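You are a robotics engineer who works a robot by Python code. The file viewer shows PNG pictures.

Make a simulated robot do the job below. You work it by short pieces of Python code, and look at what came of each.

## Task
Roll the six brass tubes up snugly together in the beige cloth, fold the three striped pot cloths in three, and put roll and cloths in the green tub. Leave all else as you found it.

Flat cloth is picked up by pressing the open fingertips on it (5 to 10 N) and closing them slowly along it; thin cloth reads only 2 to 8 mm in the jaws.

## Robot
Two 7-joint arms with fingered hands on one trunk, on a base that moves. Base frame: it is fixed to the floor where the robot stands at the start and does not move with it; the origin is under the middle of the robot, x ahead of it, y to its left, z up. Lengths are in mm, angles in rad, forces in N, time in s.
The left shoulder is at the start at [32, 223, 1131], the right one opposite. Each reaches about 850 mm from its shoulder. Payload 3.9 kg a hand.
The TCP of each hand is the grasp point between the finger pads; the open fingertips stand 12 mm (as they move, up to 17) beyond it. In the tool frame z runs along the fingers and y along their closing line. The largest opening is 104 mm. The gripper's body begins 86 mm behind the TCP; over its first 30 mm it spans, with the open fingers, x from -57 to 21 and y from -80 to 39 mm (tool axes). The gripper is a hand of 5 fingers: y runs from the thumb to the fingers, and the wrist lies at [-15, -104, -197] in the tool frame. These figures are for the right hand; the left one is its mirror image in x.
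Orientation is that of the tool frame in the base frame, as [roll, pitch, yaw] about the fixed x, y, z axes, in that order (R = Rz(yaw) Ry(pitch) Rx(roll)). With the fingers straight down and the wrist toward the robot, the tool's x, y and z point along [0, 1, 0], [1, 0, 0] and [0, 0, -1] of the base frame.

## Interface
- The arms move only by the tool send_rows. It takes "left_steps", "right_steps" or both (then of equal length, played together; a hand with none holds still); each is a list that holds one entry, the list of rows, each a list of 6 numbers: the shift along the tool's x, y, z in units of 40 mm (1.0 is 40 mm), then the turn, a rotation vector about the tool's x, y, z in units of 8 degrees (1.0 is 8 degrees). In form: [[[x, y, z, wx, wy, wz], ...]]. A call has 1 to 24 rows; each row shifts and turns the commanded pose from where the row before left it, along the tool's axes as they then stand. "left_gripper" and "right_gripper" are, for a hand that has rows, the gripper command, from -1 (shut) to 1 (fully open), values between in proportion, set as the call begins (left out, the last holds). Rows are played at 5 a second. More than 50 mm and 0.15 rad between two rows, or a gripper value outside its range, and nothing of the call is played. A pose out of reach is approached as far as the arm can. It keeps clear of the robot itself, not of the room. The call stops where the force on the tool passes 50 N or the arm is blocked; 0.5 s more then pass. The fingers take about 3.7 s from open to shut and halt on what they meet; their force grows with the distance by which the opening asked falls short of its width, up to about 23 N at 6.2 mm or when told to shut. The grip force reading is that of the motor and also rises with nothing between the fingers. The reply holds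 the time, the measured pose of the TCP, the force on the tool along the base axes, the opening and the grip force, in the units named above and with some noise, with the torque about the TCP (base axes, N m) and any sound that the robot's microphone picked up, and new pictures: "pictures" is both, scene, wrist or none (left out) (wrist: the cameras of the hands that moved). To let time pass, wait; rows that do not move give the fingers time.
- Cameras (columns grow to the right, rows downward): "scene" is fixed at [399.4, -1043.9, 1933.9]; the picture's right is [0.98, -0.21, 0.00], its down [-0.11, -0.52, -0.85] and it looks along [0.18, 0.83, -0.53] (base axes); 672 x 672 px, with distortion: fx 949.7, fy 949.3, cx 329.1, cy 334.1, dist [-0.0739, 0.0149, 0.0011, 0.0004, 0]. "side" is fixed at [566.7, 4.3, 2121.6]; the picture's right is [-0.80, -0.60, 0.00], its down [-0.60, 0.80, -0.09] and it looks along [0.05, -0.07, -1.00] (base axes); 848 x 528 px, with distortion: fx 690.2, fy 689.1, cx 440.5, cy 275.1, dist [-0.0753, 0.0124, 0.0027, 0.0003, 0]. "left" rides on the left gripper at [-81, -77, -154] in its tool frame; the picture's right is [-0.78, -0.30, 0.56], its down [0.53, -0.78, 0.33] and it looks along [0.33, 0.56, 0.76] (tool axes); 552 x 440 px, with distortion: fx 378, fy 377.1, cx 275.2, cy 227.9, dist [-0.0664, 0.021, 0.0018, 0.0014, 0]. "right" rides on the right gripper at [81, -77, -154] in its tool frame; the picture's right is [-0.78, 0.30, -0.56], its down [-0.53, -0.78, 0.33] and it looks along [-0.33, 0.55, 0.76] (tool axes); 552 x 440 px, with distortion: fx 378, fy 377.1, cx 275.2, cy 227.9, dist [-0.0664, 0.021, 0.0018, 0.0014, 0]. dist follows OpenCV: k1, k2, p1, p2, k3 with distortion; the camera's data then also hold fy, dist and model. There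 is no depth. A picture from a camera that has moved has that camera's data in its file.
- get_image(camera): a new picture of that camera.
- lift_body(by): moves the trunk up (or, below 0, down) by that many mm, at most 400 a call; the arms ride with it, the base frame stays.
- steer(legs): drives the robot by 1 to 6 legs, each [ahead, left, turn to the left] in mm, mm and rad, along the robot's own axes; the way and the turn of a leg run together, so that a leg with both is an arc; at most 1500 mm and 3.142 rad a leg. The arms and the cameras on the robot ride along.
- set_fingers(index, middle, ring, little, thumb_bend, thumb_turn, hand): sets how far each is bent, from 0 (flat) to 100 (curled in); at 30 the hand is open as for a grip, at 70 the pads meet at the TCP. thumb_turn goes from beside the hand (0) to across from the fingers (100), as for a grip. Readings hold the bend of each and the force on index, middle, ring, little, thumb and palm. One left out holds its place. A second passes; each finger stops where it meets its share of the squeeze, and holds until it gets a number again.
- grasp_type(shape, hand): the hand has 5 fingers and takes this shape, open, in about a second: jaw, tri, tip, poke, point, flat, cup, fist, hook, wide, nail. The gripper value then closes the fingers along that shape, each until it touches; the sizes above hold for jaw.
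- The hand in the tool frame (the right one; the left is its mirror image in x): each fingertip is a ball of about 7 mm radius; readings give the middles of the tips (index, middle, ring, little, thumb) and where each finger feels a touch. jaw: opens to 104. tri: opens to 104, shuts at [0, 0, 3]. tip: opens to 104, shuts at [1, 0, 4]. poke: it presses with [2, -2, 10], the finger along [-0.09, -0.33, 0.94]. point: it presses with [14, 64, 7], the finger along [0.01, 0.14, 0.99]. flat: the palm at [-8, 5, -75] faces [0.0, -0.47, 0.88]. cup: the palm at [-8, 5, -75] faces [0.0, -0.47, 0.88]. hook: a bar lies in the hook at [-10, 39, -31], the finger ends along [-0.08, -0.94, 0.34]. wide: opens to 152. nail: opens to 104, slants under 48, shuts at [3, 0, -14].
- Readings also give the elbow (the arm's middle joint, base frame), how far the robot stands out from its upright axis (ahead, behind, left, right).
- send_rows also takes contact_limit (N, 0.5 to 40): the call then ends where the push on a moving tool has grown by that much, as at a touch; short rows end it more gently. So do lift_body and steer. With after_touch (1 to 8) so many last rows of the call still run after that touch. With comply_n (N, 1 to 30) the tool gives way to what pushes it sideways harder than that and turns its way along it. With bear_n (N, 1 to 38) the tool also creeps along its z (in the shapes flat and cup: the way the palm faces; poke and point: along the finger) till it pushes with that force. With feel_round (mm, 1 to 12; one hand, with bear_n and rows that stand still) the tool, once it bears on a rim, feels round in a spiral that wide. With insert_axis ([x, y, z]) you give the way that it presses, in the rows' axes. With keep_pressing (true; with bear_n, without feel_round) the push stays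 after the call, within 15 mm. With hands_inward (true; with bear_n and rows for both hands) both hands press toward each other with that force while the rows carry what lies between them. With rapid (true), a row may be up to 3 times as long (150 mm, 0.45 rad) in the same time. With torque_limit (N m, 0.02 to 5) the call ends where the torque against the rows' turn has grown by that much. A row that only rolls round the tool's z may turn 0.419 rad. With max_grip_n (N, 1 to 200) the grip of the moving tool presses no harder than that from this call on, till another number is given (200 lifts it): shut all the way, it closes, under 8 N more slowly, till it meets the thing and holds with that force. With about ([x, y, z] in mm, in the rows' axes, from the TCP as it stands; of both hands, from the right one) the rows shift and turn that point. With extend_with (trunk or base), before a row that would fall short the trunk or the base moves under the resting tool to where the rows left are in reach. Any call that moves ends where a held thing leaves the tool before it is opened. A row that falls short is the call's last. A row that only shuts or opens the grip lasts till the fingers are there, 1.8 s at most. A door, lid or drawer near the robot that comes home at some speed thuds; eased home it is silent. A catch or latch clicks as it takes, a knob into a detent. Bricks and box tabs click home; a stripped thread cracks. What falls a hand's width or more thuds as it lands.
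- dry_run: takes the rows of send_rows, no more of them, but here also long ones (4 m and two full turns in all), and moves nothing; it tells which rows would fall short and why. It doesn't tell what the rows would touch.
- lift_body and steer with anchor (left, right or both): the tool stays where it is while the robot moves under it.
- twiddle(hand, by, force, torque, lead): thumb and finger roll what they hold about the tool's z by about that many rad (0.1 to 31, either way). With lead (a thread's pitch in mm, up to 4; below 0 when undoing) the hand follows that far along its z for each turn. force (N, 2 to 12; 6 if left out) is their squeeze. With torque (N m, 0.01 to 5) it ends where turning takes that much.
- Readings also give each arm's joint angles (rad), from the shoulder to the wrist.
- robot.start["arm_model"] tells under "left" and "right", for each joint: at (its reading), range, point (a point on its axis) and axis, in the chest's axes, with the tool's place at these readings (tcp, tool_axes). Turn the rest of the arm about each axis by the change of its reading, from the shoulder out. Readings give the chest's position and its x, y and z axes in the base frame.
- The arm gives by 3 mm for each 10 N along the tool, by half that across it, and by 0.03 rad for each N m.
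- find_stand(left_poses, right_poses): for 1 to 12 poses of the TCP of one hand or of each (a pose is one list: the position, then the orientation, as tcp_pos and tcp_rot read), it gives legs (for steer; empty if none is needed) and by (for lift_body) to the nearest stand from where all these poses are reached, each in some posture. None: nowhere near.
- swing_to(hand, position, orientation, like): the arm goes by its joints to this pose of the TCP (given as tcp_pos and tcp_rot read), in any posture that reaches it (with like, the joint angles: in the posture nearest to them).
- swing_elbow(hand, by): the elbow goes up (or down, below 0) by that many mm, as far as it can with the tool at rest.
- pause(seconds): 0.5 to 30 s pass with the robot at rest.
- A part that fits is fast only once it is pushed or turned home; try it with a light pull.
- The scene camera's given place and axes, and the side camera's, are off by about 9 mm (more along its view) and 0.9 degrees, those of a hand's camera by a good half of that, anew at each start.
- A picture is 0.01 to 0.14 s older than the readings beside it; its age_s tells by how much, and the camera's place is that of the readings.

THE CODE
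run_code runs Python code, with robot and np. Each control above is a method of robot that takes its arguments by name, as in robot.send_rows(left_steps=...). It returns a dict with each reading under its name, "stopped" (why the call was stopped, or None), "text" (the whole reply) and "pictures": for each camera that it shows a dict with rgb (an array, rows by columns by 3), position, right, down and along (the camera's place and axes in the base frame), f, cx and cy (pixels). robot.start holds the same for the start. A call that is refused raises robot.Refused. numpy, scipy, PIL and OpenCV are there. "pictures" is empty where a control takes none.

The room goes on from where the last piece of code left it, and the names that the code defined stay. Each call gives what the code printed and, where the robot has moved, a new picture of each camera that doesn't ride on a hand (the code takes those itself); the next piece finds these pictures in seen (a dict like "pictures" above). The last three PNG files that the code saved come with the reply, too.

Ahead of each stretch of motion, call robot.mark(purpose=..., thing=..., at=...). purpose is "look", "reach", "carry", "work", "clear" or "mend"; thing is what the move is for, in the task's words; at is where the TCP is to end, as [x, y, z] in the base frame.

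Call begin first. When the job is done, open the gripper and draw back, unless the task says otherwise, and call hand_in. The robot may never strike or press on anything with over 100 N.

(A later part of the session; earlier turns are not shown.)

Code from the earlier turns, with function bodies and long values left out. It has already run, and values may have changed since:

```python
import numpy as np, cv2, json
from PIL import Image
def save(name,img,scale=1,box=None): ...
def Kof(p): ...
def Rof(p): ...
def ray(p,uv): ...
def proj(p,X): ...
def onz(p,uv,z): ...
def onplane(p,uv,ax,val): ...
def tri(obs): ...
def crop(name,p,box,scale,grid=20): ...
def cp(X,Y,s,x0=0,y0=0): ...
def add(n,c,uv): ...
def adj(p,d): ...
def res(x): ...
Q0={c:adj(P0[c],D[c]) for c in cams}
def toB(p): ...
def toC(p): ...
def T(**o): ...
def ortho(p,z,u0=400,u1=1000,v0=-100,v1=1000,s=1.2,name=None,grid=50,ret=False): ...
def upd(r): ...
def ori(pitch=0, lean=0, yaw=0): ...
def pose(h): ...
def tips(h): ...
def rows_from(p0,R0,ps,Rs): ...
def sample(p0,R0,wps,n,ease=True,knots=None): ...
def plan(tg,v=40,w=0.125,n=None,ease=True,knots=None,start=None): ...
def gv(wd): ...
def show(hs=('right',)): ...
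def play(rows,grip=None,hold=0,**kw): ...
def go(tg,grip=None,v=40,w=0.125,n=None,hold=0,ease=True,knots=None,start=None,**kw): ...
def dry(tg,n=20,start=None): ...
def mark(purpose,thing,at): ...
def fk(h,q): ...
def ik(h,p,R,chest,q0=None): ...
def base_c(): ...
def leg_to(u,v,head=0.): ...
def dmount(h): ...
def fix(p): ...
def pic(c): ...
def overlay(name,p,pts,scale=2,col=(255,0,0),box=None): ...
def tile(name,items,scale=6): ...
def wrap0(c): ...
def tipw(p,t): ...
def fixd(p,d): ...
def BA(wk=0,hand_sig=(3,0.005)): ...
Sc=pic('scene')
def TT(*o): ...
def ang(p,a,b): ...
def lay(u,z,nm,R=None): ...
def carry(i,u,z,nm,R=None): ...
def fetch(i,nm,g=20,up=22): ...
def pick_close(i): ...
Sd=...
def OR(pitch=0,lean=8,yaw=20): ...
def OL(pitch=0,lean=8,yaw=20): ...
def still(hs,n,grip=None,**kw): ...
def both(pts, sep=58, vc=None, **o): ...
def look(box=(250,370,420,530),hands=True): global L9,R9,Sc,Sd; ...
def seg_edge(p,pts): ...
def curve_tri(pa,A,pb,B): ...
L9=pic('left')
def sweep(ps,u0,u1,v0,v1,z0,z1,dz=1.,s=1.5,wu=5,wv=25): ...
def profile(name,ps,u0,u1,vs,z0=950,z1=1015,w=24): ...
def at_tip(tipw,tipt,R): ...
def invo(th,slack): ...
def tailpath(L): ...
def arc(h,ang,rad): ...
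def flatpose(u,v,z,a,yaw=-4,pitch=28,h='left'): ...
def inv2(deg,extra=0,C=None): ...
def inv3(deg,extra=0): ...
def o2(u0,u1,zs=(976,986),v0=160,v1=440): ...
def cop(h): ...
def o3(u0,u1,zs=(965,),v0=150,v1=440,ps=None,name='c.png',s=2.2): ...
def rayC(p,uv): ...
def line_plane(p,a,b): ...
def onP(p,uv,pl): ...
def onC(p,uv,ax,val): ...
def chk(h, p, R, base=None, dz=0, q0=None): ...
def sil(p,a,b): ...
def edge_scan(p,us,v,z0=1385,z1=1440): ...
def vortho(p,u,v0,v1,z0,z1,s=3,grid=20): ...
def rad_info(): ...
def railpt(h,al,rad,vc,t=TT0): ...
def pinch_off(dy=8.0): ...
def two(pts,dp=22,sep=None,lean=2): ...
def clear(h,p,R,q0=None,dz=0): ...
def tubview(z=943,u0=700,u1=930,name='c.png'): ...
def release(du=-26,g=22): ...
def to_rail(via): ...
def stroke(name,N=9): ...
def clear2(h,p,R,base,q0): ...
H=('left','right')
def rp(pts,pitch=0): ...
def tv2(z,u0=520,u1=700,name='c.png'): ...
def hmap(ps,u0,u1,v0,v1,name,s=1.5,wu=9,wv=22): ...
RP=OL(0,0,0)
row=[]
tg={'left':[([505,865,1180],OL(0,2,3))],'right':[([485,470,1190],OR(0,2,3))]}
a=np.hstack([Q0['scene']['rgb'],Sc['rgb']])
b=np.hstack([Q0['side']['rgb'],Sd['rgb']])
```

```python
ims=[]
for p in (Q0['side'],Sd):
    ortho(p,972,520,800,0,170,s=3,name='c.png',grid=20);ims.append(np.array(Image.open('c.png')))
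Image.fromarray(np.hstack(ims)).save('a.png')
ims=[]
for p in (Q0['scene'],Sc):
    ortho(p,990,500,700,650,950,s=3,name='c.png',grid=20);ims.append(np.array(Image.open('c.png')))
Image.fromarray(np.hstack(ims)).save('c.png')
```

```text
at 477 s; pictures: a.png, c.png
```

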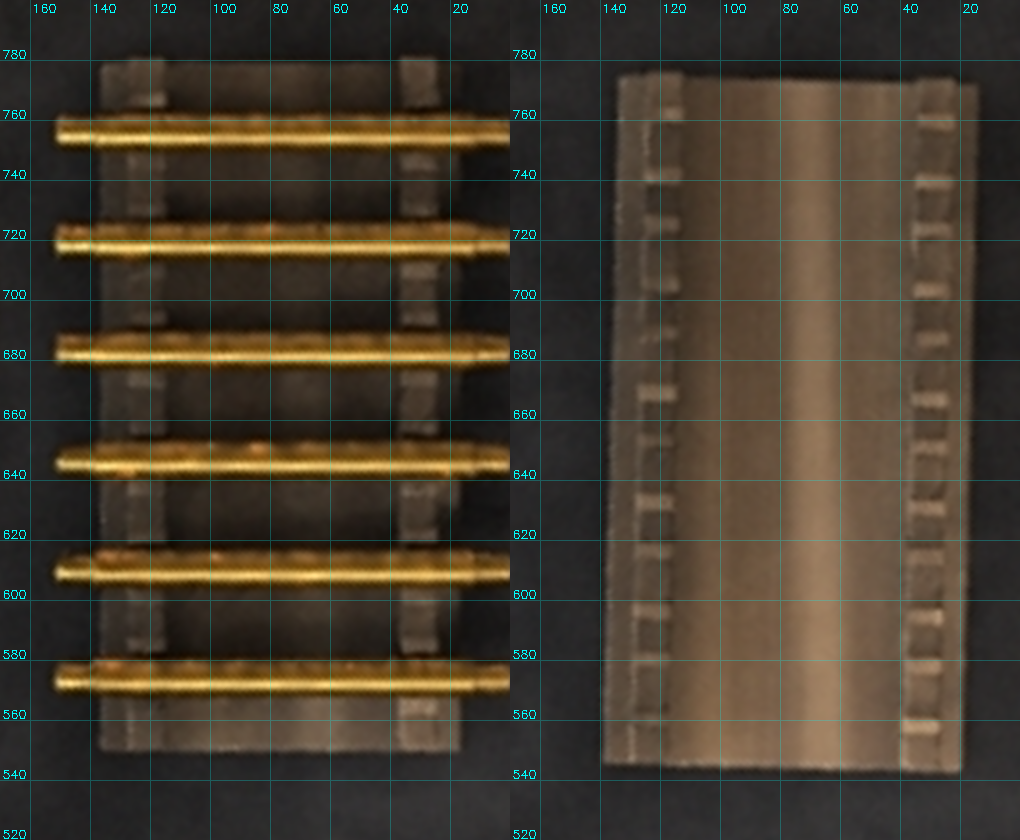

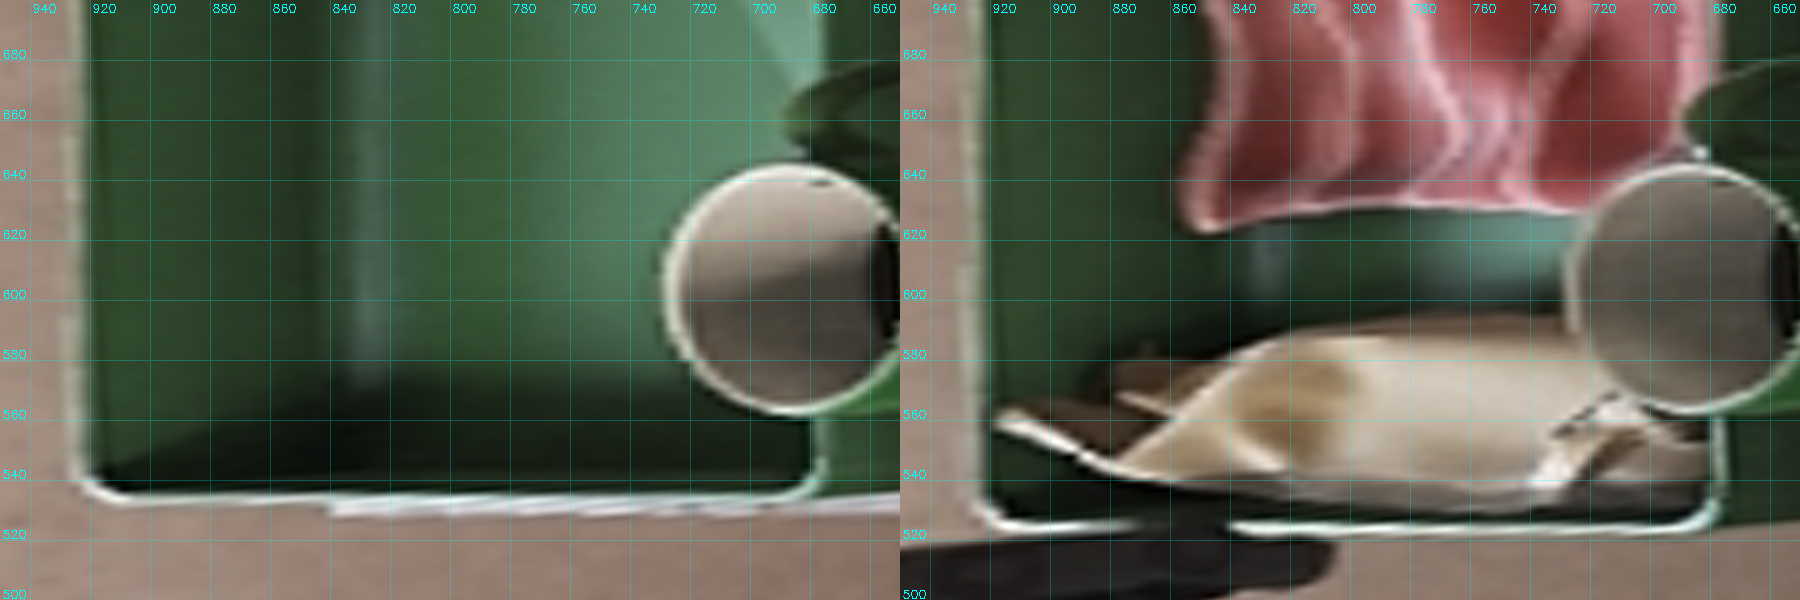

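Request:
hand_in()

```text
Handed in.
```

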